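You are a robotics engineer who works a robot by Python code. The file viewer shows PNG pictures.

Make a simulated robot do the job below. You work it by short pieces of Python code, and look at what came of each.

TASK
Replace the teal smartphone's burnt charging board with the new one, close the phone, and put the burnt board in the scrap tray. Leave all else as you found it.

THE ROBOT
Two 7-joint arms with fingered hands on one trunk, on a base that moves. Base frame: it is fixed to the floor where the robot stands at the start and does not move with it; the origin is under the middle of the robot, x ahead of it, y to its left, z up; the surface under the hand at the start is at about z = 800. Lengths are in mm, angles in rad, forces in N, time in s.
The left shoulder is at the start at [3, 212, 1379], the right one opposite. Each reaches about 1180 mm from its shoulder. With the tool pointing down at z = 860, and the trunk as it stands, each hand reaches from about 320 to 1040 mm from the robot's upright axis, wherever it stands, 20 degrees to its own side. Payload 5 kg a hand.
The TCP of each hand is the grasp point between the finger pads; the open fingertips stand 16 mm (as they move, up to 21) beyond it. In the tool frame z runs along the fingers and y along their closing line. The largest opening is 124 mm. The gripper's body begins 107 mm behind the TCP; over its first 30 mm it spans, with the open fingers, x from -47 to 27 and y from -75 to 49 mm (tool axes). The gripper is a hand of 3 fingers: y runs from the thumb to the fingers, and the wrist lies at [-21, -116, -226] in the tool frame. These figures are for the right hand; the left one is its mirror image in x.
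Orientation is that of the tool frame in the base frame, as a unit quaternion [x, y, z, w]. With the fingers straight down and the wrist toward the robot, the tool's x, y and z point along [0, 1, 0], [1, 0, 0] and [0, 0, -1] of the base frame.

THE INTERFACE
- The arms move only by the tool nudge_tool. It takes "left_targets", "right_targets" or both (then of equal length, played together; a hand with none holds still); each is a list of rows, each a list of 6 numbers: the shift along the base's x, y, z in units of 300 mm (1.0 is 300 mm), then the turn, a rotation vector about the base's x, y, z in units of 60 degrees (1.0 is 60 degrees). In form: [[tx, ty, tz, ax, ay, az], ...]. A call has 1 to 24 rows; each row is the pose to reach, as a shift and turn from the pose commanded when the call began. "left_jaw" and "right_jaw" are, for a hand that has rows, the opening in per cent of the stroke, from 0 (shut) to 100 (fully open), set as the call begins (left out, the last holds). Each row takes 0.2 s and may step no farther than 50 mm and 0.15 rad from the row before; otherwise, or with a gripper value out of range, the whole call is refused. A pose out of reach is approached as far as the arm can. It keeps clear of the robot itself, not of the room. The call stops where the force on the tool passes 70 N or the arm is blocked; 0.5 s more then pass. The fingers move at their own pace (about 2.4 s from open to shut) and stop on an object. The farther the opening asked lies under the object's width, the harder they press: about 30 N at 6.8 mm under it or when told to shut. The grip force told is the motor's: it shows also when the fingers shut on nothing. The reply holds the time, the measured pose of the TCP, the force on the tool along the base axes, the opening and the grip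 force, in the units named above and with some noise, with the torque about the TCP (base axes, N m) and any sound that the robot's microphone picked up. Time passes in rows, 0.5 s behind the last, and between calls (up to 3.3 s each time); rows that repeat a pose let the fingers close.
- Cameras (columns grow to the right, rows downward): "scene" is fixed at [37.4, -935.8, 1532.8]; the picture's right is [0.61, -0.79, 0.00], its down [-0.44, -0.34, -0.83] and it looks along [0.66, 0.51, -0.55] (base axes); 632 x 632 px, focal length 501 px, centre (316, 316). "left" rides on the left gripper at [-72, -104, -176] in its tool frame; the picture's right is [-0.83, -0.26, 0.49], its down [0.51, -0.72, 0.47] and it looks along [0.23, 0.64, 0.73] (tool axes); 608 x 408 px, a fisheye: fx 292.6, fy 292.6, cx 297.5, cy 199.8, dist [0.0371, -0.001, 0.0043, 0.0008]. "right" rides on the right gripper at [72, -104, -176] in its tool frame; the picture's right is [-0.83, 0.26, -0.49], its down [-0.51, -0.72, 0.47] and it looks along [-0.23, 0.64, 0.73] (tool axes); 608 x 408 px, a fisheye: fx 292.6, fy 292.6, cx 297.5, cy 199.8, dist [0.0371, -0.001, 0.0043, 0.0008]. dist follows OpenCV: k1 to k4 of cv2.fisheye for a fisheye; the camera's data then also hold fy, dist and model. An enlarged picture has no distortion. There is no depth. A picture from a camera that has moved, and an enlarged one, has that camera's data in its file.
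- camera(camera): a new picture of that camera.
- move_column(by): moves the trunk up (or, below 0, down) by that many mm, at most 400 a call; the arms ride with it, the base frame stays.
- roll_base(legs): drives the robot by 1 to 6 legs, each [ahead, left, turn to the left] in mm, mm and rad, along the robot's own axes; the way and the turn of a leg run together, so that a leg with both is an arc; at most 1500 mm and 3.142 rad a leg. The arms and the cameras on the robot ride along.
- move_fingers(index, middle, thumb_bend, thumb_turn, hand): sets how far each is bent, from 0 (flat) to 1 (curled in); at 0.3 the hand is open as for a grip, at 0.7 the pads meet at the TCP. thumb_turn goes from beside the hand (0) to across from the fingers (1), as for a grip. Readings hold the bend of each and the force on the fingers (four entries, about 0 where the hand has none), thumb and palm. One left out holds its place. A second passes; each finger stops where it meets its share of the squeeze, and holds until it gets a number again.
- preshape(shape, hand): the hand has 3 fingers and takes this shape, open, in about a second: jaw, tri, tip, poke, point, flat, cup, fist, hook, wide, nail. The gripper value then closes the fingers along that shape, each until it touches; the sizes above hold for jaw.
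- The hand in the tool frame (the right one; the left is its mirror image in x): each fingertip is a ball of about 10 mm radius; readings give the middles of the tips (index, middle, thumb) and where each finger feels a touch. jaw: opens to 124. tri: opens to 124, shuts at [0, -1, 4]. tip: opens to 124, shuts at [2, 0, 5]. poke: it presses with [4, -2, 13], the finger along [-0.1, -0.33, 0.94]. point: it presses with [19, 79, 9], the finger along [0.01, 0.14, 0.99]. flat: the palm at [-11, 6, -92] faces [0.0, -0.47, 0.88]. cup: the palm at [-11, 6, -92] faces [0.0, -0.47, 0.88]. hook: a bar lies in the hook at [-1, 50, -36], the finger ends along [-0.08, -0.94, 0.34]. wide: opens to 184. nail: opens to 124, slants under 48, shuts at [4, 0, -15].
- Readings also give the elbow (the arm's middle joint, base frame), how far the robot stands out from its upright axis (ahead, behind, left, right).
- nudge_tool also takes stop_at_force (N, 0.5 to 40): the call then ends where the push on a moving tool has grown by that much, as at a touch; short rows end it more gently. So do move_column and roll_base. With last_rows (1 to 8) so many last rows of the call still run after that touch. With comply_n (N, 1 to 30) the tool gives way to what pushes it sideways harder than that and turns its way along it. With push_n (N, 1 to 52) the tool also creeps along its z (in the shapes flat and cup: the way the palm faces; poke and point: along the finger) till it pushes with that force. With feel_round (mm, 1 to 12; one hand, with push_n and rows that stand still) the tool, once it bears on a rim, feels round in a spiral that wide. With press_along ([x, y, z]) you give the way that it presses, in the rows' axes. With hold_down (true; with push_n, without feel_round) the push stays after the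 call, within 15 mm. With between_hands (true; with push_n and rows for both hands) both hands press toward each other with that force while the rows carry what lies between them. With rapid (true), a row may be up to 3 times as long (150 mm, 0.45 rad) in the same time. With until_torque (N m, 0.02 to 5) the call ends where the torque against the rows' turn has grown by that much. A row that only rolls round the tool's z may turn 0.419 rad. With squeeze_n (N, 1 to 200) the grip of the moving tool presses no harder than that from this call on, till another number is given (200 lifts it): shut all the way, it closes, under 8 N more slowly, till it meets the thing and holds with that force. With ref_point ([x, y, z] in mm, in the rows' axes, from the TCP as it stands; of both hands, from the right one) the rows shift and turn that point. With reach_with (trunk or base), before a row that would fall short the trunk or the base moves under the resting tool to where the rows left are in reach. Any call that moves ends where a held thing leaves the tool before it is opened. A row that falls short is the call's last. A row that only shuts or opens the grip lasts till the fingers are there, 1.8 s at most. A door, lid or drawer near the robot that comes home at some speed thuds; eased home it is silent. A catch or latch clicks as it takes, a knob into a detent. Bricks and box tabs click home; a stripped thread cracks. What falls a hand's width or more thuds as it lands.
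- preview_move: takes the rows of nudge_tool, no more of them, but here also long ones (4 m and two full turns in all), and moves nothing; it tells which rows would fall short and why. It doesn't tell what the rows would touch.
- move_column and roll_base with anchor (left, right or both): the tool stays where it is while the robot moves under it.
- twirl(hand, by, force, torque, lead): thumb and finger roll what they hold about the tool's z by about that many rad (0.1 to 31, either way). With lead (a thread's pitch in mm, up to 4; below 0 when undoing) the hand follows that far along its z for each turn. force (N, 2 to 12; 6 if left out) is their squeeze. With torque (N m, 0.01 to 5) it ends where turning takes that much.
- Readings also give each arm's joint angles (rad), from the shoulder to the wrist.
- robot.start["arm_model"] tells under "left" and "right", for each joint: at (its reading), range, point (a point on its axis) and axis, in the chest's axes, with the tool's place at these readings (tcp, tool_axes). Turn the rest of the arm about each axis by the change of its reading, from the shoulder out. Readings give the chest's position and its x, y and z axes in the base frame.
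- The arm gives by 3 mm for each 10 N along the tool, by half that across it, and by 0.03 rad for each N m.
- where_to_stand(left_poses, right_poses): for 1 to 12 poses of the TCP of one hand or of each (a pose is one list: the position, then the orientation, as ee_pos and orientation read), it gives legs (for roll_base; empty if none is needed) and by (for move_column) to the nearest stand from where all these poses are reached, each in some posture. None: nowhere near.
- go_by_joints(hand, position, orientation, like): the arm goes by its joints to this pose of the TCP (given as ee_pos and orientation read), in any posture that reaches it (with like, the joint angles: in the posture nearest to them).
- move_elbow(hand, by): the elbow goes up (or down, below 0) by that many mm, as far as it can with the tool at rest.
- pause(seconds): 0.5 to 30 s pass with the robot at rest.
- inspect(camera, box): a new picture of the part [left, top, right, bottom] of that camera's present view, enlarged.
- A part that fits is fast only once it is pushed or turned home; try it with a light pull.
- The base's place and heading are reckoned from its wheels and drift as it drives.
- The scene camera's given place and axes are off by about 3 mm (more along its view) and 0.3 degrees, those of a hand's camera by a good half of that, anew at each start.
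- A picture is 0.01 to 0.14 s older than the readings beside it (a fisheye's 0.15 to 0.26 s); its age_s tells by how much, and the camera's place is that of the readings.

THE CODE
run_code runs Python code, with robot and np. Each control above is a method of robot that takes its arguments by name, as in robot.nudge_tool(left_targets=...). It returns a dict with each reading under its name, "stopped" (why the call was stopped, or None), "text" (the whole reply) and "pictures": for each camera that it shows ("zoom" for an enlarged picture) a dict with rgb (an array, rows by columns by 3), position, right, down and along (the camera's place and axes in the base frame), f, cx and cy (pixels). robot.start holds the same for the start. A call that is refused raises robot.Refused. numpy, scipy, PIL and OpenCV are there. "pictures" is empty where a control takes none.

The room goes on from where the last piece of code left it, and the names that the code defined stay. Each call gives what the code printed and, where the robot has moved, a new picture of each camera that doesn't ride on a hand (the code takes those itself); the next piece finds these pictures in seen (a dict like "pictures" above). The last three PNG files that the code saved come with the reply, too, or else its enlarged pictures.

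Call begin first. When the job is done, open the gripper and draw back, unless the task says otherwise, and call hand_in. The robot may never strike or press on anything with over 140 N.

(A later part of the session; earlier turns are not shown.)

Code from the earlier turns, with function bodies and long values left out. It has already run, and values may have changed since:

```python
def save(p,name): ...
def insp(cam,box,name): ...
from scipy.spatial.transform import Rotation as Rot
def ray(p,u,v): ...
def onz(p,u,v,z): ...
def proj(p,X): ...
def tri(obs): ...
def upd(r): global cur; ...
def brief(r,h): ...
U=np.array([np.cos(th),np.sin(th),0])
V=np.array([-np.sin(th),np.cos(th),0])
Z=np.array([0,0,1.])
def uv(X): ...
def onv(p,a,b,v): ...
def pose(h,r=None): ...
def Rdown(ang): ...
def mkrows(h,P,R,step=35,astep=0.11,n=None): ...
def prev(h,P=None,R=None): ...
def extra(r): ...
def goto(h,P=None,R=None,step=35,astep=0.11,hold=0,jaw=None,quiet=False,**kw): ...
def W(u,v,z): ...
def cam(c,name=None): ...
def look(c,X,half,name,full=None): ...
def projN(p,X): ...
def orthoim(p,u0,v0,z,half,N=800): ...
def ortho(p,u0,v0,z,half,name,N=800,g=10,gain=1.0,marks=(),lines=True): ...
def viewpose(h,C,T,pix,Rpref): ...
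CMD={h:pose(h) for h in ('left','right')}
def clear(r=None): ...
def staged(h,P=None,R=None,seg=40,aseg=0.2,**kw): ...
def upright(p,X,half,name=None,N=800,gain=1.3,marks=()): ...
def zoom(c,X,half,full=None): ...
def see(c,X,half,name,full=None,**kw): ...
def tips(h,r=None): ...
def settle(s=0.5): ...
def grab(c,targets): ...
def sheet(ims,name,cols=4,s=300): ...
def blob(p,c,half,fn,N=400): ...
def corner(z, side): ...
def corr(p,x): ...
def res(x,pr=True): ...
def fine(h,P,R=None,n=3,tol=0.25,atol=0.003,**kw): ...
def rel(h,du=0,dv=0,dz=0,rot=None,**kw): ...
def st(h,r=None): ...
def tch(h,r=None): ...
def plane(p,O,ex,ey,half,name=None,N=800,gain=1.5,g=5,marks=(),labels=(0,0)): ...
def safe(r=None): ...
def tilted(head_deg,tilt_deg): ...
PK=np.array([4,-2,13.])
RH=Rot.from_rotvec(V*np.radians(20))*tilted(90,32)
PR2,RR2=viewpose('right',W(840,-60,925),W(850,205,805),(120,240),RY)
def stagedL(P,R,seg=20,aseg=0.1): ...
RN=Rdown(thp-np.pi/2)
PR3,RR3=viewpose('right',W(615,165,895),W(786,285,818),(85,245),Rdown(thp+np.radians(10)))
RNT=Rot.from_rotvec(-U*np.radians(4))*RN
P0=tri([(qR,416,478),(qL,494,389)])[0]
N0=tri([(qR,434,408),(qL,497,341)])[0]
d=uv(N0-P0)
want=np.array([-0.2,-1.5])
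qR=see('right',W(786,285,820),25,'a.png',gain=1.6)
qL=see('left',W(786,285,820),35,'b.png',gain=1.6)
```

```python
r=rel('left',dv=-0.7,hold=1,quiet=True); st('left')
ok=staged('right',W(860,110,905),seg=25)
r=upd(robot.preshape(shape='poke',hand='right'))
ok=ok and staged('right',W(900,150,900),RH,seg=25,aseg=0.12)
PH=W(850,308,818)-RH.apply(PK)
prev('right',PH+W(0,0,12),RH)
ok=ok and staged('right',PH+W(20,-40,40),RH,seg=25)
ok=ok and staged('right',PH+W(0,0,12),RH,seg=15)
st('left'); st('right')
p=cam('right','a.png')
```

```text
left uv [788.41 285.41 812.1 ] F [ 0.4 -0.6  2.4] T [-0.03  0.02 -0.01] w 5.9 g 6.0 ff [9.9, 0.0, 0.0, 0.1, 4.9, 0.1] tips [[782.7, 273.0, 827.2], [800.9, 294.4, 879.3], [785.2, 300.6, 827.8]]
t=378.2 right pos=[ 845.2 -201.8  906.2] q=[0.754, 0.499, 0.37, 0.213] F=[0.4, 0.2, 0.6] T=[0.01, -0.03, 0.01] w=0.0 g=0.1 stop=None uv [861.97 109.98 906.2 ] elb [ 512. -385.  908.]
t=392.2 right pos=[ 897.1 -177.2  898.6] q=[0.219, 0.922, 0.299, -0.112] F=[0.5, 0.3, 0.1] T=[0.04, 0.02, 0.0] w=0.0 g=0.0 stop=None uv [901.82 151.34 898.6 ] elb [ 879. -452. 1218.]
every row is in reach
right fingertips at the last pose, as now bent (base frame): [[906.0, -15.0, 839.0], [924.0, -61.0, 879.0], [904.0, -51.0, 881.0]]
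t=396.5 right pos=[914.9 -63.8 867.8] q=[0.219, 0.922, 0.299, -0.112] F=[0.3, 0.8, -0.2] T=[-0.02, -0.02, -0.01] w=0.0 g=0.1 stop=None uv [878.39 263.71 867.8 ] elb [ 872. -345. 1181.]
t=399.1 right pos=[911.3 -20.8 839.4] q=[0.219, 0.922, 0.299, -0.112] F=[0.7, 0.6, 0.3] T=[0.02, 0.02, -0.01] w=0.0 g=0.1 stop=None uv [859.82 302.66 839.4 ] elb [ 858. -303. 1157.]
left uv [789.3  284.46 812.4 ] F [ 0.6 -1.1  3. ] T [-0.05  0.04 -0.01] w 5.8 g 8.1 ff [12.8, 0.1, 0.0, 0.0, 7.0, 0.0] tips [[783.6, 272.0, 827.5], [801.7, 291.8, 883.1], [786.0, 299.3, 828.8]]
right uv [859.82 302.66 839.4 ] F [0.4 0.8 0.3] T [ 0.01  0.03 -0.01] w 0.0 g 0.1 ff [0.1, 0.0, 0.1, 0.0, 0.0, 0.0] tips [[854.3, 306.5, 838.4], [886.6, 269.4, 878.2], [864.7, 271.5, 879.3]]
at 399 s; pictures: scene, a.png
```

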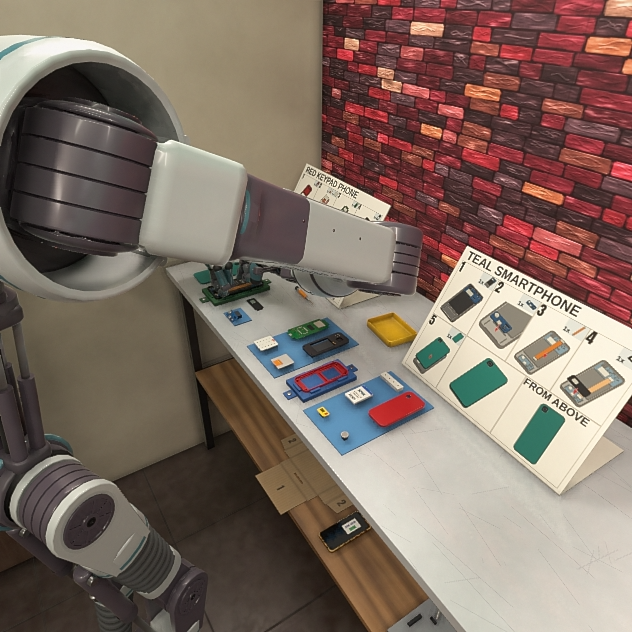

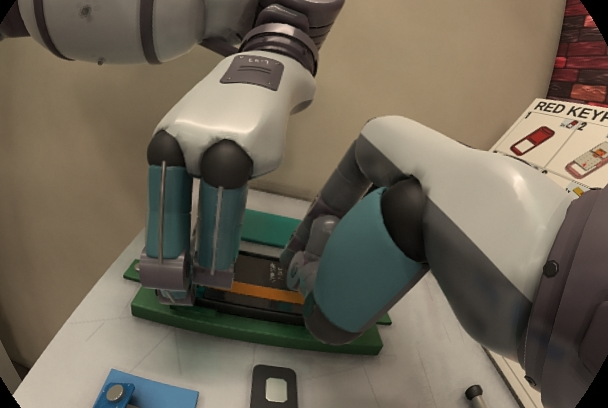

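```python
r=rel('right',du=-3,dv=2,dz=-7,step=3,quiet=True)
r=rel('right',dz=-10,step=1.5,stop_at_force=2,quiet=True); st('right')
r=goto('right',hold=8,push_n=10,press_along=[0,0,-1],hold_down=True,quiet=True); st('right'); tch('right')
r=goto('left',jaw=0,hold=3,squeeze_n=12,quiet=True); st('left')
FLEX_SEAT=pose('left')
for i in range(5):
    r=rel('left',dz=1.5,quiet=True); st('left'); tch('left')
    if 'pop' in r['text'] or r['left_gripper_width']<3: break
q=see('right',W(825,285,822),55,'a.png',gain=1.6); q=see('left',W(786,285,820),35,'b.png',gain=1.6)
```

```text
>> stopped in row 7 (right hand): the force on the tool changed by as much as was asked; the commanded pose now lies on the row's line, as far along as the tool got
right uv [855.44 303.79 828.  ] F [0.1 0.4 1.1] T [0.01 0.   0.01] w 0.0 g 0.1 ff [1.3, 0.0, 0.0, 0.1, 0.1, 0.0] tips [[851.0, 306.7, 826.6], [882.3, 270.5, 866.8], [860.3, 272.6, 867.9]]
right uv [855.78 304.02 827.5 ] F [0.1 0.  7.3] T [ 0.11 -0.01  0.04] w 0.0 g 0.0 ff [8.2, 0.0, 0.1, 0.0, 0.0, 0.1] tips [[851.4, 307.0, 826.2], [882.9, 270.6, 866.0], [861.0, 273.7, 868.2]]
  touch [[854.9, 313.5, 818.5], None, None] meanF [ 0.29 -1.89  9.47]
left uv [787.06 283.61 813.3 ] F [0.2 0.6 0.1] T [-0.04  0.02  0.  ] w 4.8 g 11.8 ff [13.3, 0.0, 0.1, 0.1, 11.0, 0.0] tips [[781.3, 271.2, 828.4], [799.5, 291.0, 884.0], [783.5, 299.5, 829.0]]
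left uv [787.02 283.71 813.6 ] F [-0.4  0.  -2.5] T [-0.04  0.01 -0.06] w 4.1 g 12.1 ff [12.6, 0.0, 0.1, 0.0, 11.2, 0.0] tips [[782.3, 271.8, 828.1], [799.4, 291.1, 884.3], [783.4, 299.6, 829.3]]
  touch [[784.7, 278.2, 819.4], None, [786.6, 290.5, 819.4]] meanF None
   >> heard: pop
left uv [787.65 285.44 815.4 ] F [ 0.5 -0.1  0. ] T [-0.02 -0.02  0.01] w 2.3 g 11.9 ff [18.2, 0.1, 0.0, 0.0, 15.9, 0.0] tips [[780.9, 275.7, 830.5], [800.2, 292.8, 886.0], [784.4, 297.2, 831.6]]
  touch [[781.9, 278.1, 821.8], None, [784.2, 289.4, 821.9]] meanF None
at 407 s; pictures: scene, a.png, b.png
```

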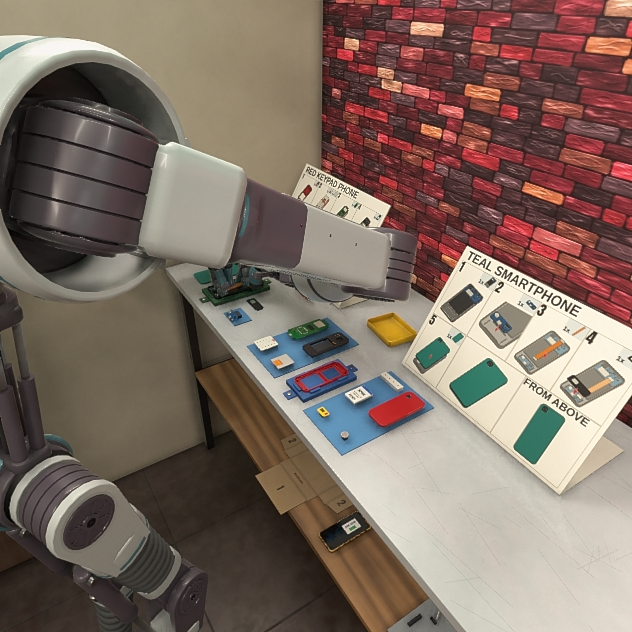

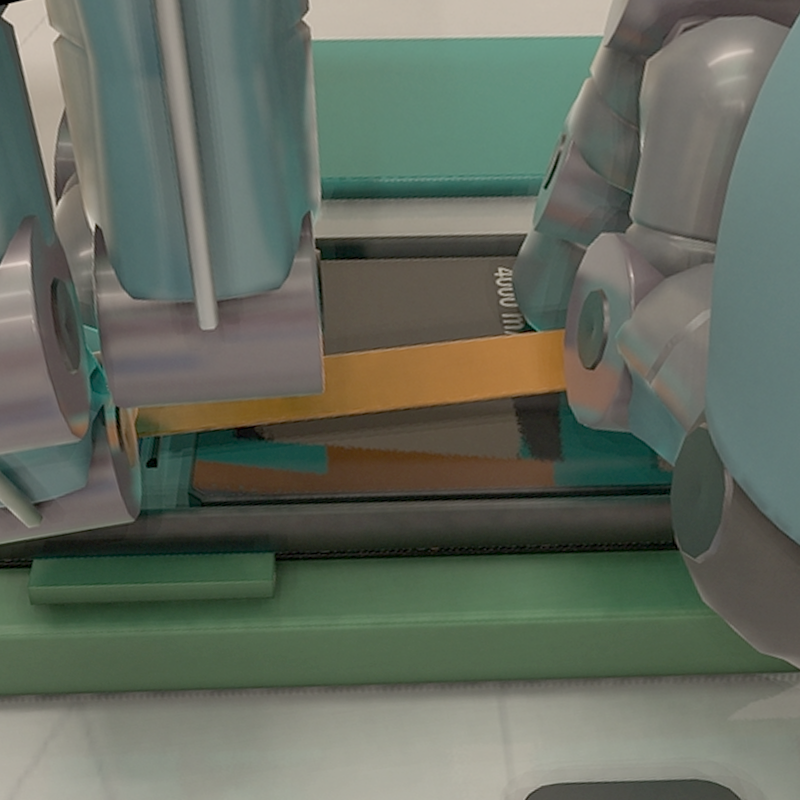

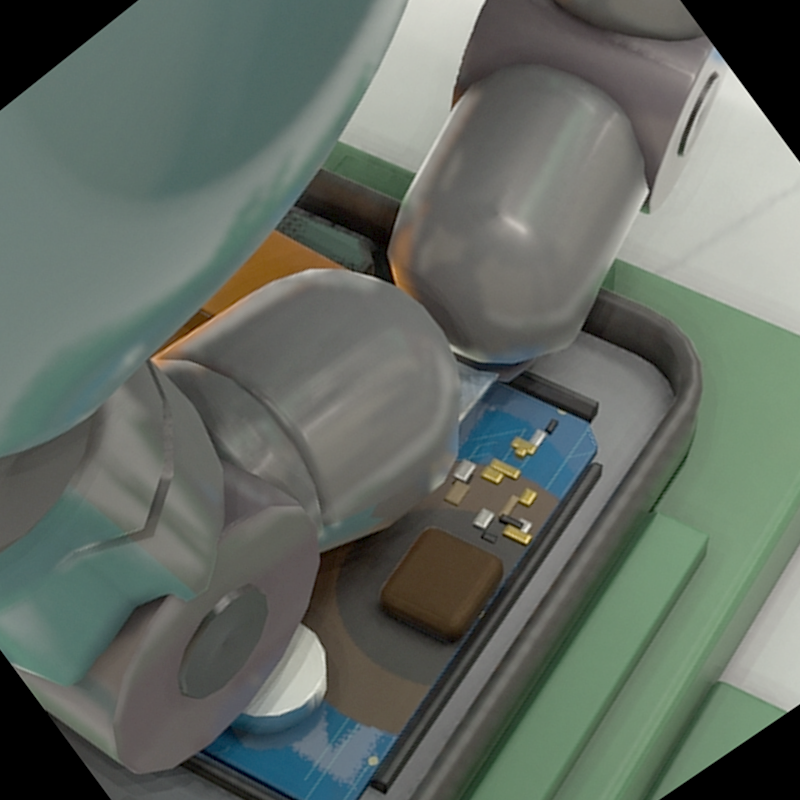

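```python
r=goto('left',jaw=0,hold=2,squeeze_n=5,quiet=True); st('left'); tch('left')
CMD['right']=pose('right')
r=rel('right',dz=55,dv=3,step=8); 
r=rel('left',dz=8,step=2,quiet=True); st('left')
q=see('right',W(835,285,830),75,'a.png',gain=1.5)
ok=staged('right',PR2+W(0,0,15),RR2,seg=35,aseg=0.15)
st('left')
q=see('right',W(835,285,830),75,'b.png',gain=1.5)
```

```text
left uv [787.84 285.51 815.7 ] F [-0.6  0.2  0.1] T [-0.01 -0.03  0.  ] w 1.6 g 5.2 ff [15.4, 0.0, 0.0, 0.0, 12.5, 0.0] tips [[781.1, 275.3, 830.5], [800.4, 292.9, 886.3], [784.4, 299.1, 832.1]]
  touch [[783.6, 277.7, 822.2], None, [784.7, 290.7, 821.8]] meanF [ 0.02 -0.15 -0.05]
t=409.7 right pos=[908.8 -13.4 878.1] q=[0.219, 0.922, 0.297, -0.115] F=[0.1, -0.6, -0.3] T=[0.04, -0.04, -0.03] w=0.0 g=0.1 stop=None uv [854.87 308.7  878.1 ] elb [ 870. -305. 1186.]
left uv [788.26 284.39 823.4 ] F [-0.9  0.1  0.9] T [ 0.   -0.01  0.05] w 1.6 g 5.1 ff [15.6, 0.0, 0.1, 0.0, 12.3, 0.0] tips [[781.5, 274.2, 838.2], [801.3, 294.0, 892.0], [784.8, 297.9, 839.8]]
t=417.4 right pos=[ 939.3 -233.9  898.9] q=[0.277, 0.871, 0.382, 0.136] F=[-0.1, -0.5, 0.4] T=[0.01, 0.0, 0.01] w=0.0 g=0.0 stop=None uv [961.34 113.22 898.9 ] elb [ 746. -527. 1049.]
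left uv [789.42 283.87 823.7 ] F [0.5 0.1 0.1] T [-0.01 -0.01 -0.04] w 1.6 g 5.3 ff [15.8, 0.0, 0.0, 0.0, 11.6, 0.0] tips [[782.7, 273.6, 838.5], [802.5, 293.5, 892.3], [786.0, 297.4, 840.1]]
at 417 s; pictures: scene, a.png, b.png
```

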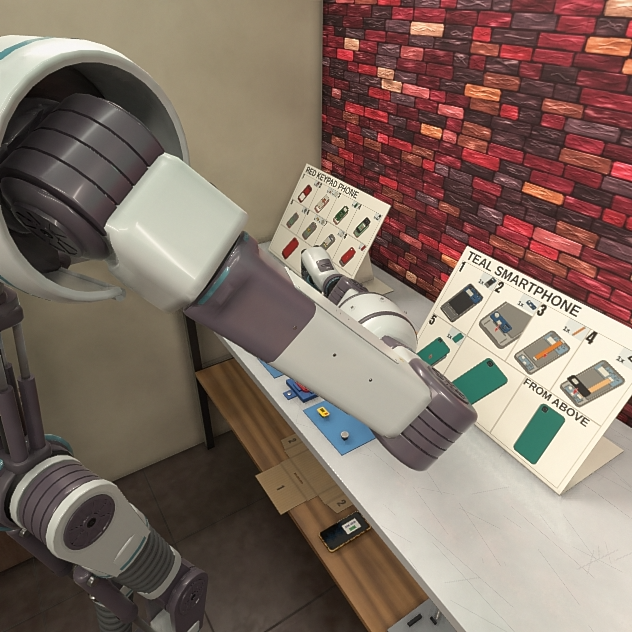

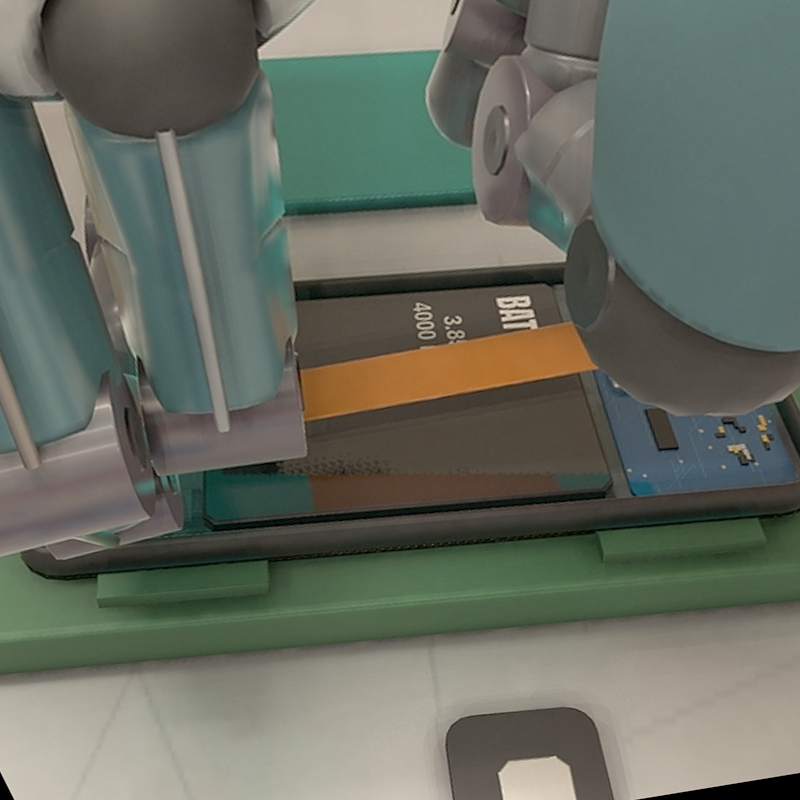

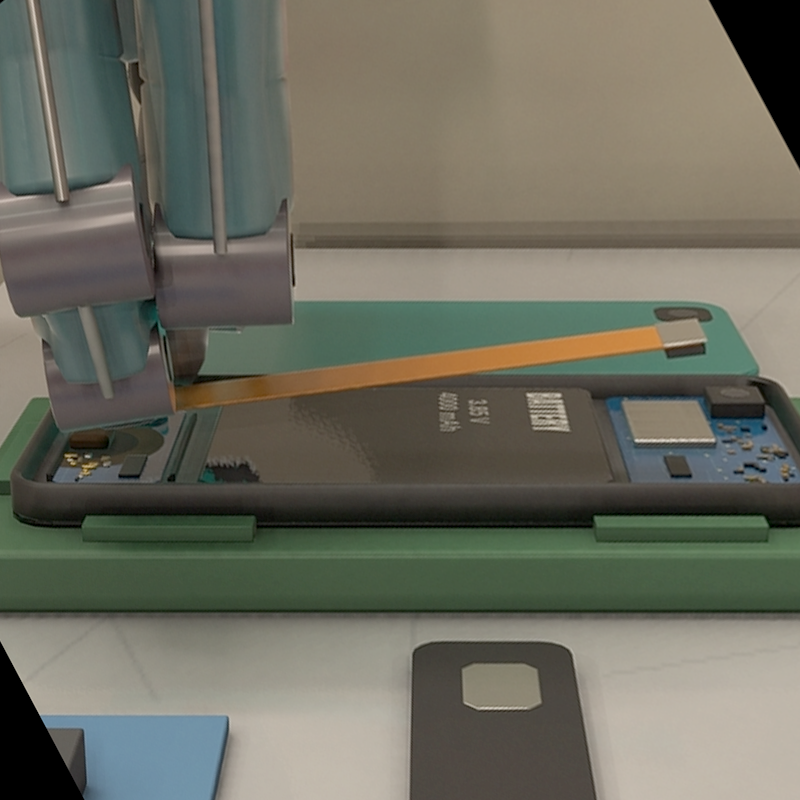

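```python
ok=staged('right',CMD['right'][0]+W(-10,-110,25),seg=30)
r=rel('left',dz=30,step=6,quiet=True)
RNF=Rot.from_rotvec(V*np.radians(6))*RNT
ok=ok and stagedL(W(830,130,850),RNF,seg=30)
ok=ok and stagedL(W(830,128,815),RNF,seg=20); st('left')
p=cam('right','a.png'); q=see('right',W(875,128,810),80,'b.png',gain=1.4)
```

```text
t=421.5 right pos=[ 891.4 -334.   924.1] q=[0.276, 0.87, 0.386, 0.138] F=[-0.2, -0.4, -0.4] T=[-0.01, 0.0, 0.01] w=0.0 g=0.1 stop=None uv [951.92   2.65 924.1 ] elb [ 713. -627. 1087.]
t=427.8 left pos=[ 822.8 -172.2  849. ] q=[0.982, -0.177, -0.058, 0.024] F=[-0.8, 0.6, 0.3] T=[-0.03, 0.03, -0.01] w=1.6 g=4.5 stop=None uv [830.55 129.76 849.  ] elb [ 430.  253. 1021.]
t=429.3 left pos=[ 822.6 -174.4  815.6] q=[0.982, -0.176, -0.057, 0.024] F=[0.4, -0.1, -0.4] T=[-0.02, -0.01, 0.01] w=1.6 g=4.8 stop=None uv [831.14 127.63 815.6 ] elb [ 431.  247. 1013.]
left uv [831.14 127.63 815.6 ] F [ 0.4  0.  -0.4] T [-0.02 -0.02  0.01] w 1.6 g 4.8 ff [16.5, 0.1, 0.0, 0.1, 10.4, 0.0] tips [[826.0, 117.3, 830.9], [851.2, 137.0, 882.5], [829.3, 141.1, 832.3]]
at 429 s; pictures: scene, a.png, b.png
```

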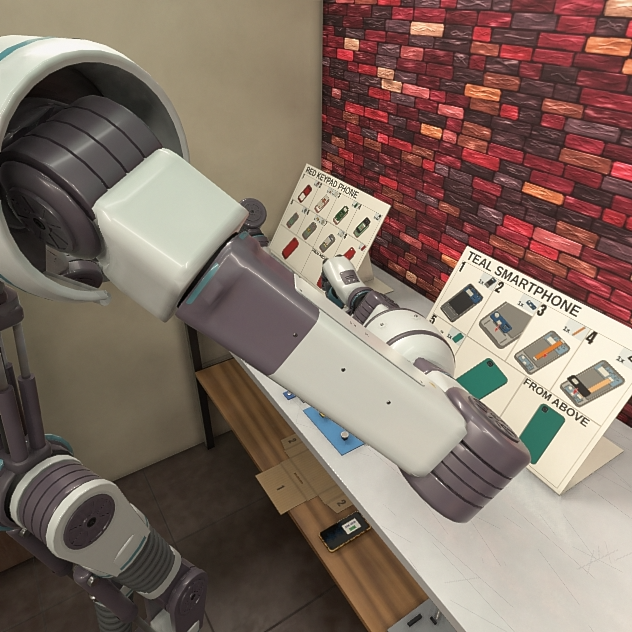

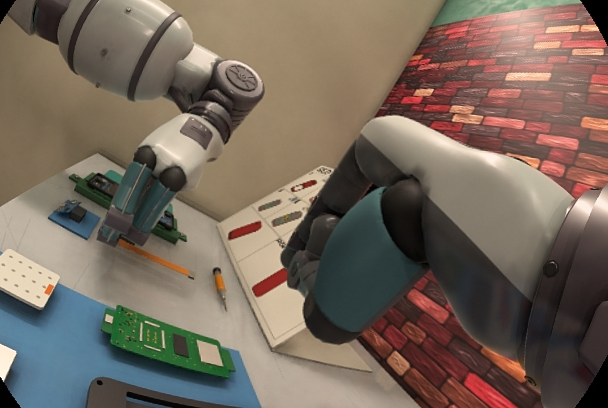

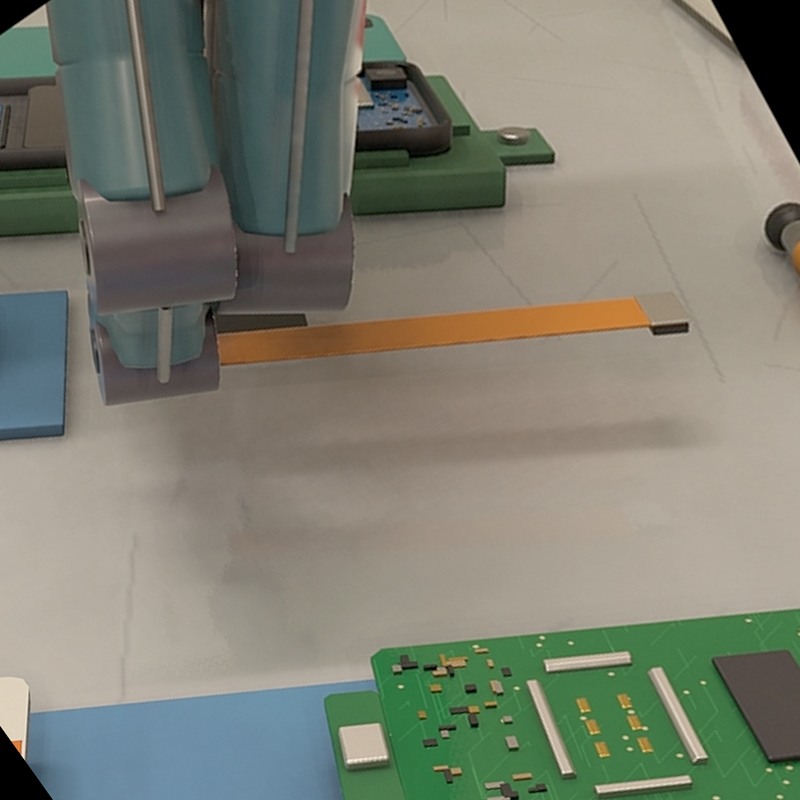

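```python
r=rel('left',dz=-12,step=4,quiet=True)
r=rel('left',dz=-12,step=1,stop_at_force=1.5); st('left'); tch('left')
q=see('right',W(875,128,803),80,'a.png',gain=1.4)
r=goto('left',jaw=12,hold=4,quiet=True); st('left')
q=see('right',W(875,128,803),80,'b.png',gain=1.4)
r=rel('left',dz=30,step=4,quiet=True); st('left')
q=see('right',W(875,128,803),80,'c.png',gain=1.4)
```

```text
t=432.5 left pos=[ 822.3 -173.4  795.9] q=[0.982, -0.176, -0.058, 0.024] F=[-0.2, 0.1, -0.1] T=[0.02, 0.01, 0.01] w=2.4 g=4.8 stop=stopped in row 9 (left hand): the force on the tool changed by as much as was asked; the commanded pose now lies on the row's line, as far along as the tool got uv [830.51 128.46 795.9 ] elb [ 429.  241. 1010.]
   >> stopped in row 9 (left hand): the force on the tool changed by as much as was asked; the commanded pose now lies on the row's line, as far along as the tool got
left uv [830.51 128.46 795.9 ] F [-0.2  0.  -0.1] T [0.02 0.02 0.01] w 2.4 g 4.8 ff [16.9, 0.0, 0.0, 0.0, 10.3, 0.0] tips [[825.4, 118.1, 811.3], [850.7, 137.8, 862.8], [828.7, 141.9, 812.6]]
  touch [[827.6, 121.0, 802.7], None, [828.1, 134.0, 801.9]] meanF None
left uv [830.47 128.55 795.9 ] F [ 0.7 -0.4  0.2] T [-0.01  0.04 -0.02] w 15.4 g 0.0 ff [0.2, 0.0, 0.0, 0.0, 0.0, 0.1] tips [[826.5, 111.3, 810.8], [849.1, 136.3, 851.3], [829.2, 147.0, 811.8]]
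left uv [829.58 126.39 826.6 ] F [-0.6  0.2  0.3] T [0.02 0.01 0.02] w 15.4 g 0.0 ff [0.0, 0.1, 0.1, 0.0, 0.1, 0.1] tips [[825.6, 109.1, 841.5], [848.2, 134.2, 882.0], [828.3, 144.8, 842.5]]
at 436 s; pictures: scene, a.png, b.png, c.png
```

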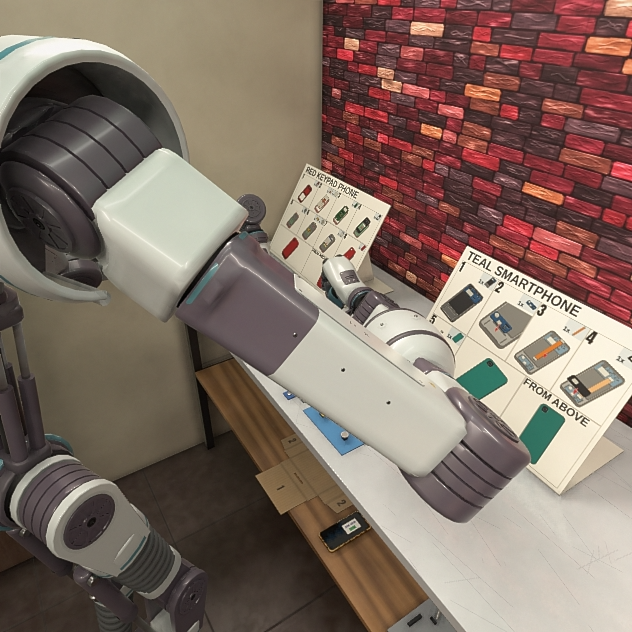

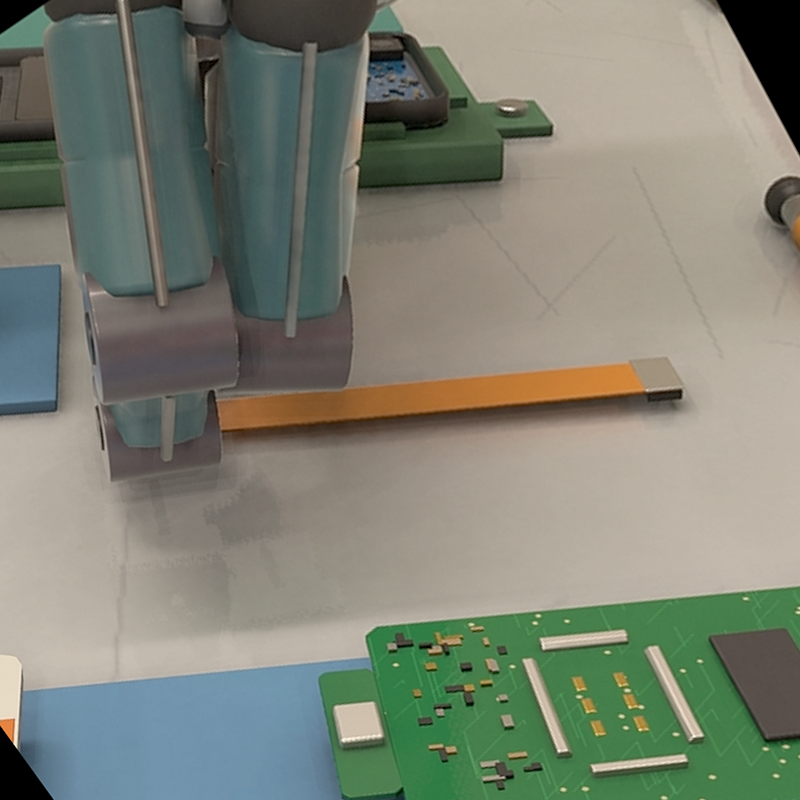

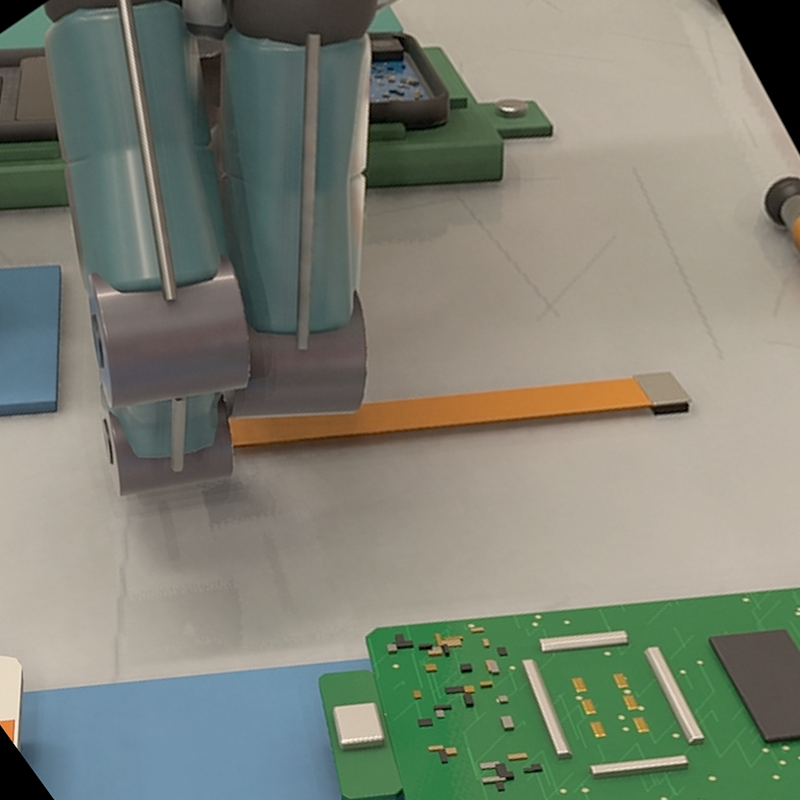

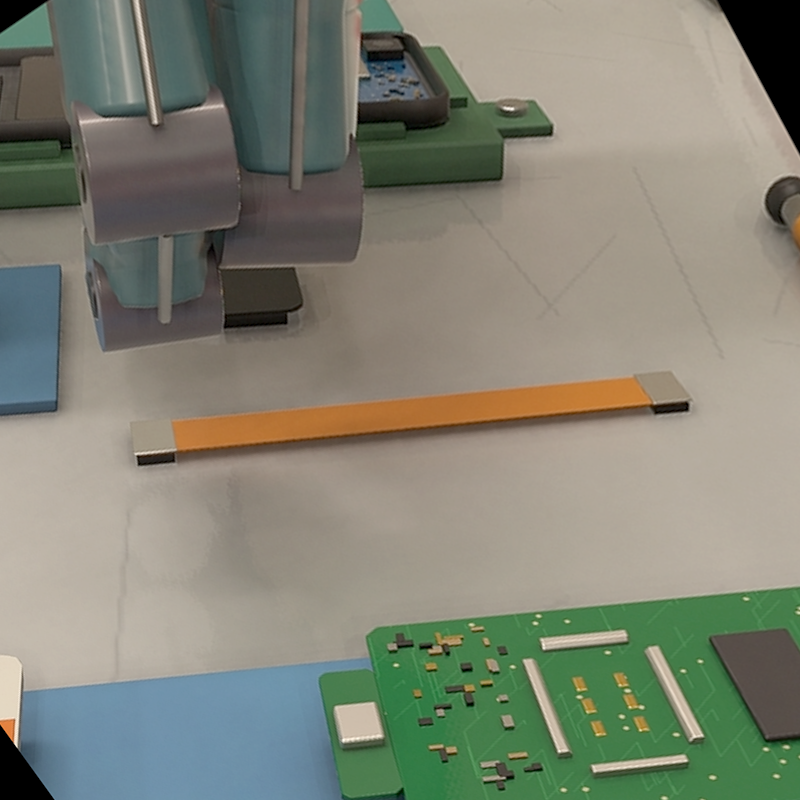

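```python
r=rel('left',dz=25,step=8,quiet=True)
ok=stagedL(W(800,270,860),RNT,seg=30)
ok=ok and stagedL(W(779,299.5,830),RNT,seg=20)
r=goto('left',jaw=6,hold=3,quiet=True)
r=upd(robot.preshape(shape='fist',hand='right'))
PR3=PR3+W(0,0,30)
ok=ok and staged('right',W(880,80,915),RR3,seg=30,aseg=0.15)
ok=ok and staged('right',PR3,RR3,seg=25)
r=goto('left',W(779,299.5,819),RNT,step=3,hold=1); settle(); st('left')
qR=see('right',W(775,299,819),25,'a.png',gain=1.8); qL=see('left',W(775,299,819),35,'b.png',gain=1.8)
```

```text
t=441.3 left pos=[842.4 -30.  859.6] q=[0.982, -0.183, -0.005, 0.034] F=[-0.4, 0.4, -0.4] T=[0.03, 0.03, 0.04] w=15.4 g=0.1 stop=None uv [798.62 269.7  859.6 ] elb [ 387.  315. 1045.]
t=443.3 left pos=[833.1   3.9 831. ] q=[0.983, -0.183, -0.005, 0.034] F=[0.4, -0.1, 0.0] T=[-0.01, 0.04, 0.03] w=15.4 g=0.1 stop=None uv [777.94 298.13 831.  ] elb [ 369.  323. 1041.]
t=457.9 right pos=[ 850.  -235.7  910. ] q=[0.755, 0.5, 0.367, 0.211] F=[-0.1, -0.4, -0.5] T=[0.01, 0.0, 0.02] w=0.0 g=0.1 stop=None uv [878.44  79.97 910.  ] elb [ 503. -410.  904.]
t=462.0 right pos=[ 814.  -162.1  856.4] q=[0.755, 0.5, 0.368, 0.212] F=[0.3, 0.3, -0.1] T=[0.02, -0.02, -0.01] w=0.0 g=0.0 stop=None uv [818.75 136.09 856.4 ] elb [ 495. -370.  905.]
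t=463.1 left pos=[833.2   5.1 819.7] q=[0.983, -0.183, -0.005, 0.034] F=[-0.3, 0.2, 0.0] T=[-0.01, -0.01, -0.02] w=7.4 g=0.1 stop=None uv [777.61 299.29 819.7 ] elb [ 372.  317. 1040.]
left uv [777.7  299.32 820.  ] F [0.2 0.5 0.4] T [0.02 0.01 0.01] w 7.4 g 0.1 ff [0.0, 0.1, 0.0, 0.0, 0.1, 0.0] tips [[771.6, 286.1, 834.9], [790.3, 308.0, 876.8], [774.7, 314.6, 835.0]]
at 464 s; pictures: scene, a.png, b.png
```

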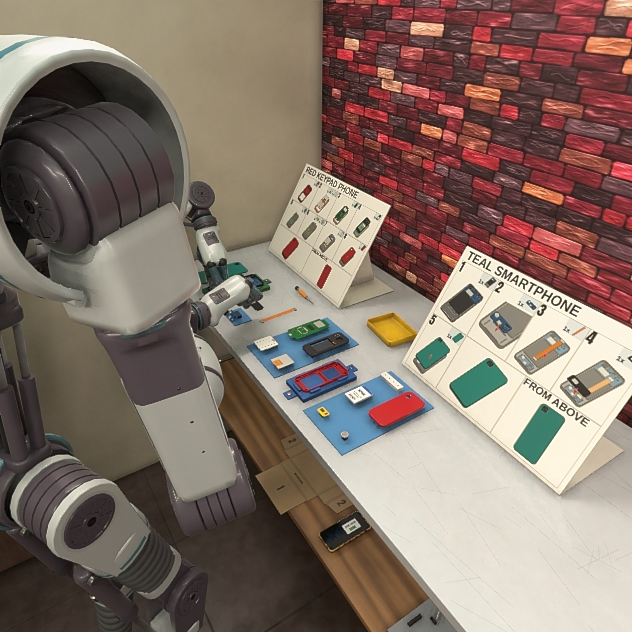

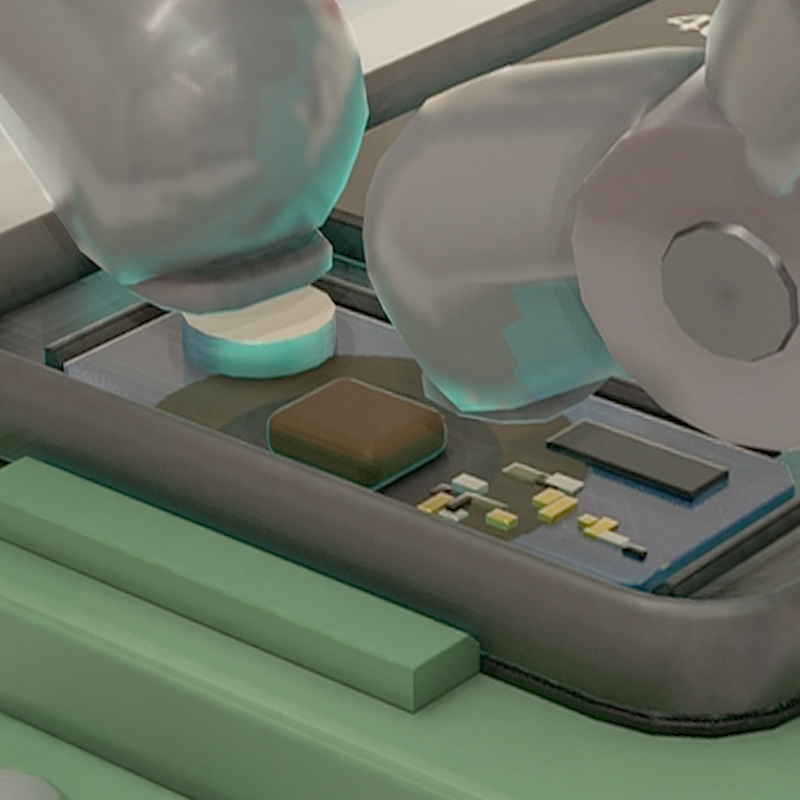

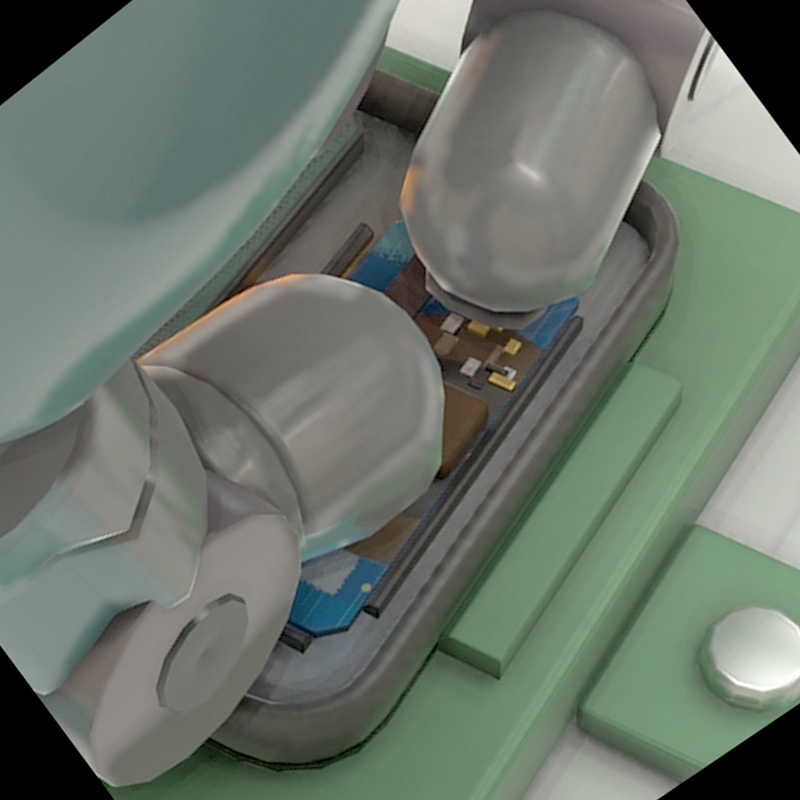

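```python
for k,a,b in [('yellow',(434,499),(501,381)),('usb nr',(372,447),(482,402)),('nail',(424,385),(508,326)),('white',(469,481),(469,366))]:
    X,e=tri([(qR,*a),(qL,*b)]); print(k,uv(X),round(e[0],2))
for ab in [(340,380),(272,417),(372,447),(440,410)]: print(uv(onz(qR,*ab,817.3)))
print('thumb nail', uv(onz(qR,332,250,825)), uv(onz(qR,200,300,825)))
```

```text
yellow [769.05 291.31 817.09] 0.1
usb nr [768.54 295.81 819.32] 0.06
nail [768.48 291.53 825.01] 0.23
white [772.37 291.23 817.02] 0.12
[777.42 306.   817.3 ]
[770.65 305.86 817.3 ]
[771.48 298.34 817.3 ]
[778.16 298.33 817.3 ]
thumb nail [779.58 308.44 825.  ] [768.54 309.81 825.  ]
at 464 s; pictures: none, as the robot has not moved
```

```python
o,d=ray(qR,260,314); t=((W(779.75,314.9,0)-o)[:2]@d[:2])/(d[:2]@d[:2]); print('motor top',uv(o+d*t))
CMD['left']=pose('left')
RNB=Rot.from_rotvec(Z*np.radians(6))*Rot.from_rotvec(-U*np.radians(3))*RN
r=goto('left',CMD['left'][0]+W(-2.5,0.3,-2),RNB,astep=0.03,step=1,hold=1,quiet=True); st('left')
r=rel('left',dz=-8,step=0.7,stop_at_force=1.5); st('left'); tch('left')
r=goto('left',hold=4,push_n=2.5,press_along=[0,0,-1],quiet=True); st('left'); tch('left')
qR=see('right',W(775,299,819),25,'a.png',gain=1.8); qL=see('left',W(775,299,819),35,'b.png',gain=1.8)
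```

```text
motor top [779.75 314.9  818.49]
left uv [776.31 299.33 817.  ] F [-0.3 -0.3 -0.8] T [-0.01 -0.03  0.  ] w 7.4 g 0.0 ff [0.1, 0.1, 0.0, 0.0, 0.0, 0.1] tips [[771.7, 285.3, 831.8], [788.3, 308.6, 873.8], [771.8, 314.0, 832.2]]
t=466.9 left pos=[830.2   6.3 812.8] q=[0.991, -0.13, -0.005, 0.027] F=[0.3, -0.3, 1.1] T=[0.02, 0.02, 0.01] w=7.8 g=0.0 stop=stopped in row 8 (left hand): the force on the tool changed by as much as was asked; the commanded pose now lies on the row's line, as far along as the tool got uv [774.38 299.35 812.8 ] elb [ 355.  315. 1036.]
   >> stopped in row 8 (left hand): the force on the tool changed by as much as was asked; the commanded pose now lies on the row's line, as far along as the tool got
left uv [774.38 299.35 812.8 ] F [ 0.4 -0.2  1.1] T [0.01 0.03 0.01] w 7.8 g 0.0 ff [0.0, 0.0, 0.0, 0.0, 0.4, 0.0] tips [[769.8, 285.3, 827.6], [786.4, 308.6, 869.6], [769.2, 314.7, 828.0]]
  no touch meanF None
left uv [774.42 299.79 812.3 ] F [0.1 1.  2.9] T [ 0.08 -0.01  0.02] w 8.3 g 0.0 ff [0.0, 0.0, 0.0, 0.1, 3.3, 0.0] tips [[769.9, 285.8, 827.1], [786.4, 309.1, 869.1], [770.5, 314.1, 828.7]]
  touch [None, None, [775.9, 313.8, 818.6]] meanF [-0.18  0.33  1.28]
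at 468 s; pictures: scene, a.png, b.png
```

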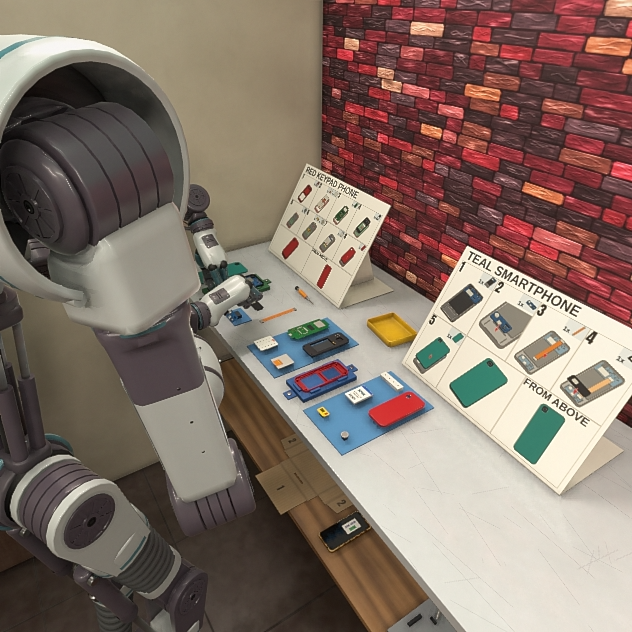

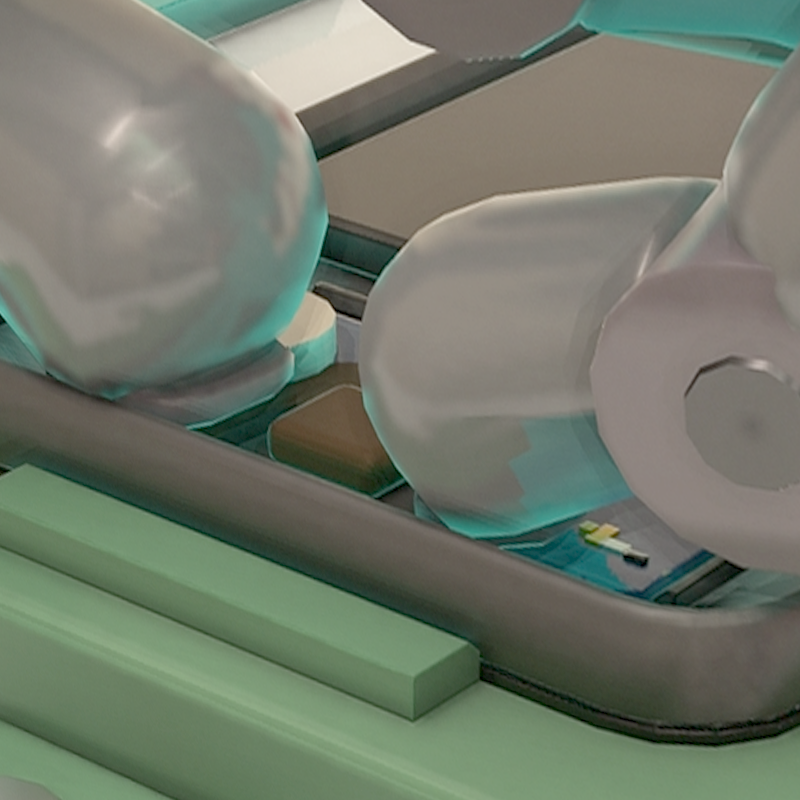

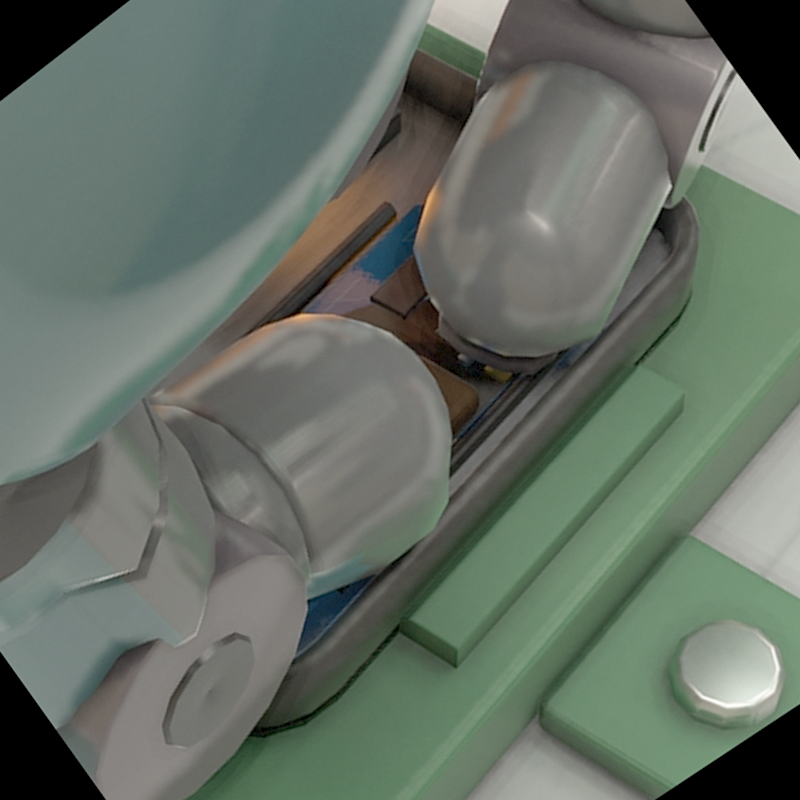

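```python
r=rel('left',du=-1.0,step=0.5,hold=4,push_n=3,press_along=[0,0,-1],quiet=True); st('left'); tch('left')
r=goto('left',jaw=0,hold=9,push_n=3,press_along=[0,0,-1],squeeze_n=8,quiet=True); st('left'); tch('left')
qR=see('right',W(775,299,819),25,'a.png',gain=1.8); qL=see('left',W(775,299,819),35,'b.png',gain=1.8)
```

```text
left uv [774.14 300.54 811.7 ] F [ 1.2 -0.1  2.8] T [ 0.07 -0.01 -0.04] w 7.8 g 0.0 ff [0.0, 0.1, 0.0, 0.0, 2.9, 0.1] tips [[769.6, 286.5, 826.5], [786.1, 309.8, 868.5], [769.7, 314.7, 826.9]]
  touch [None, None, [775.9, 315.9, 818.3]] meanF [ 0.06 -0.51  2.87]
left uv [775.13 298.78 813.7 ] F [4.4 1.3 2.4] T [-0.    0.06  0.02] w 0.3 g 7.6 ff [8.7, 0.0, 0.1, 0.0, 5.8, 0.0] tips [[769.0, 292.2, 829.4], [786.8, 307.4, 884.8], [771.4, 309.0, 830.5]]
  touch [[767.0, 296.5, 822.5], None, [774.7, 301.0, 822.7]] meanF [2.05 1.78 3.01]
at 473 s; pictures: scene, a.png, b.png
```

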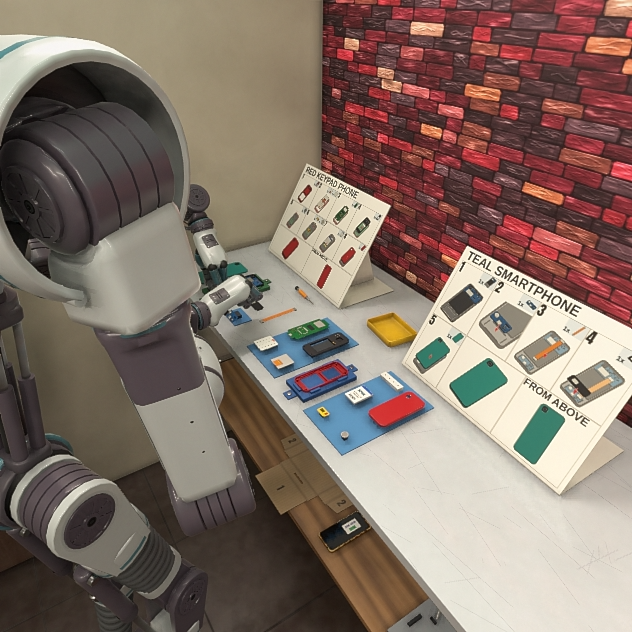

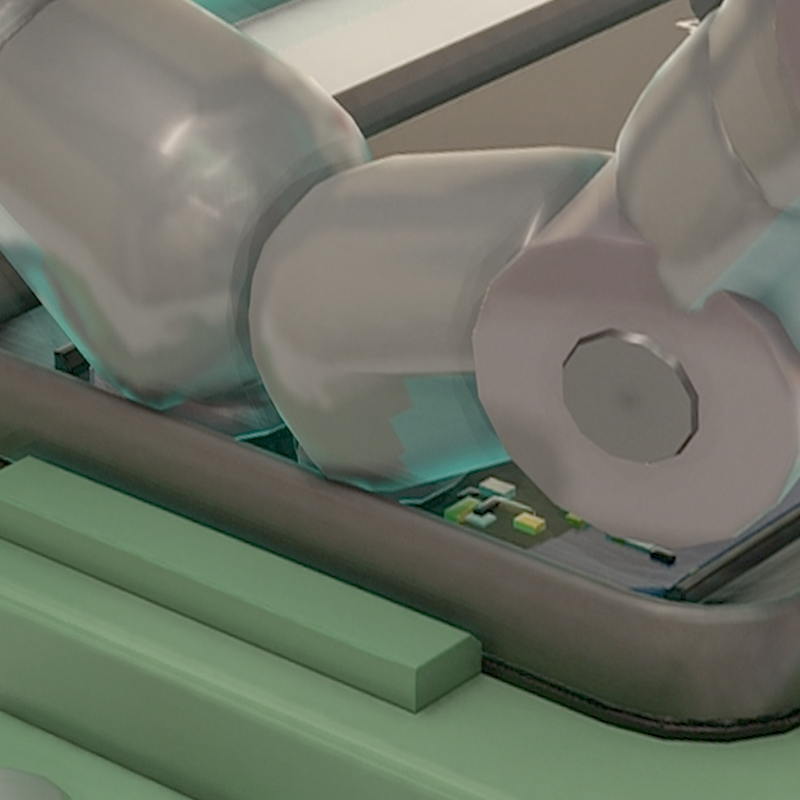

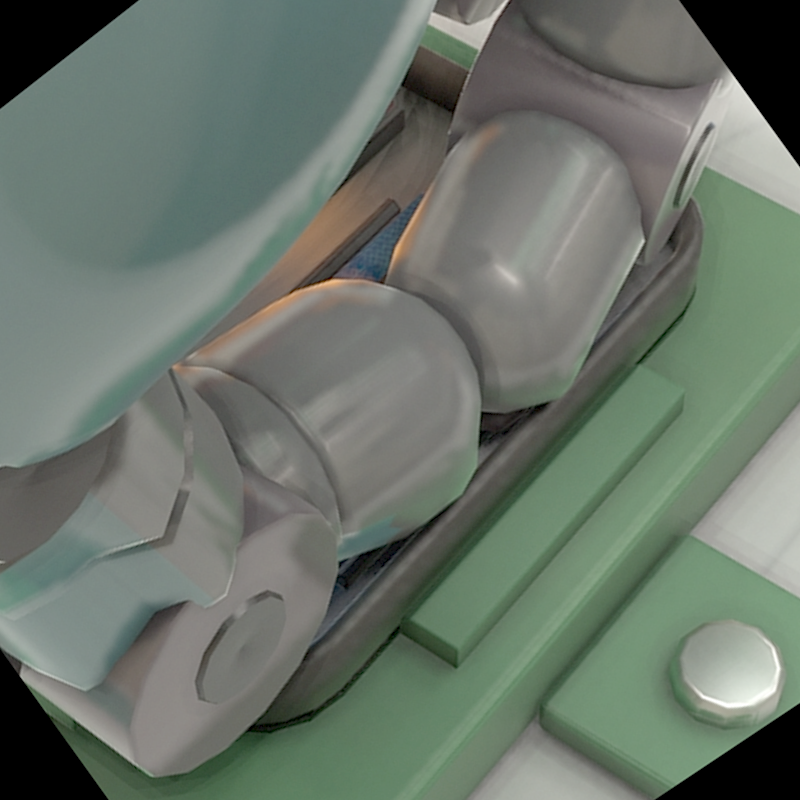

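```python
r=rel('left',dz=3,step=1,quiet=True); st('left'); tch('left')
r=rel('left',dz=4,step=1,quiet=True); st('left'); tch('left')
qR=see('right',W(775,299,822),32,'a.png',gain=1.8); qL=see('left',W(775,299,822),40,'b.png',gain=1.8)
```

```text
>> stopped in row 3 (left hand): the held thing left the tool; the commanded pose is now the measured one
left uv [774.13 299.15 814.6 ] F [ 0.7 -0.7  0.2] T [0.01 0.   0.02] w 0.3 g 8.0 ff [0.1, 0.0, 0.0, 0.0, 0.1, 0.0] tips [[768.8, 292.8, 830.3], [785.8, 307.7, 885.7], [770.1, 307.7, 831.6]]
  no touch meanF None
left uv [774.42 299.79 820.1 ] F [ 0.2 -0.5  1. ] T [ 0.02 -0.02 -0.05] w 0.3 g 7.9 ff [0.1, 0.0, 0.1, 0.0, 0.0, 0.0] tips [[769.1, 293.5, 835.8], [786.1, 308.3, 891.2], [770.4, 308.4, 837.1]]
  no touch meanF None
at 475 s; pictures: scene, a.png, b.png
```

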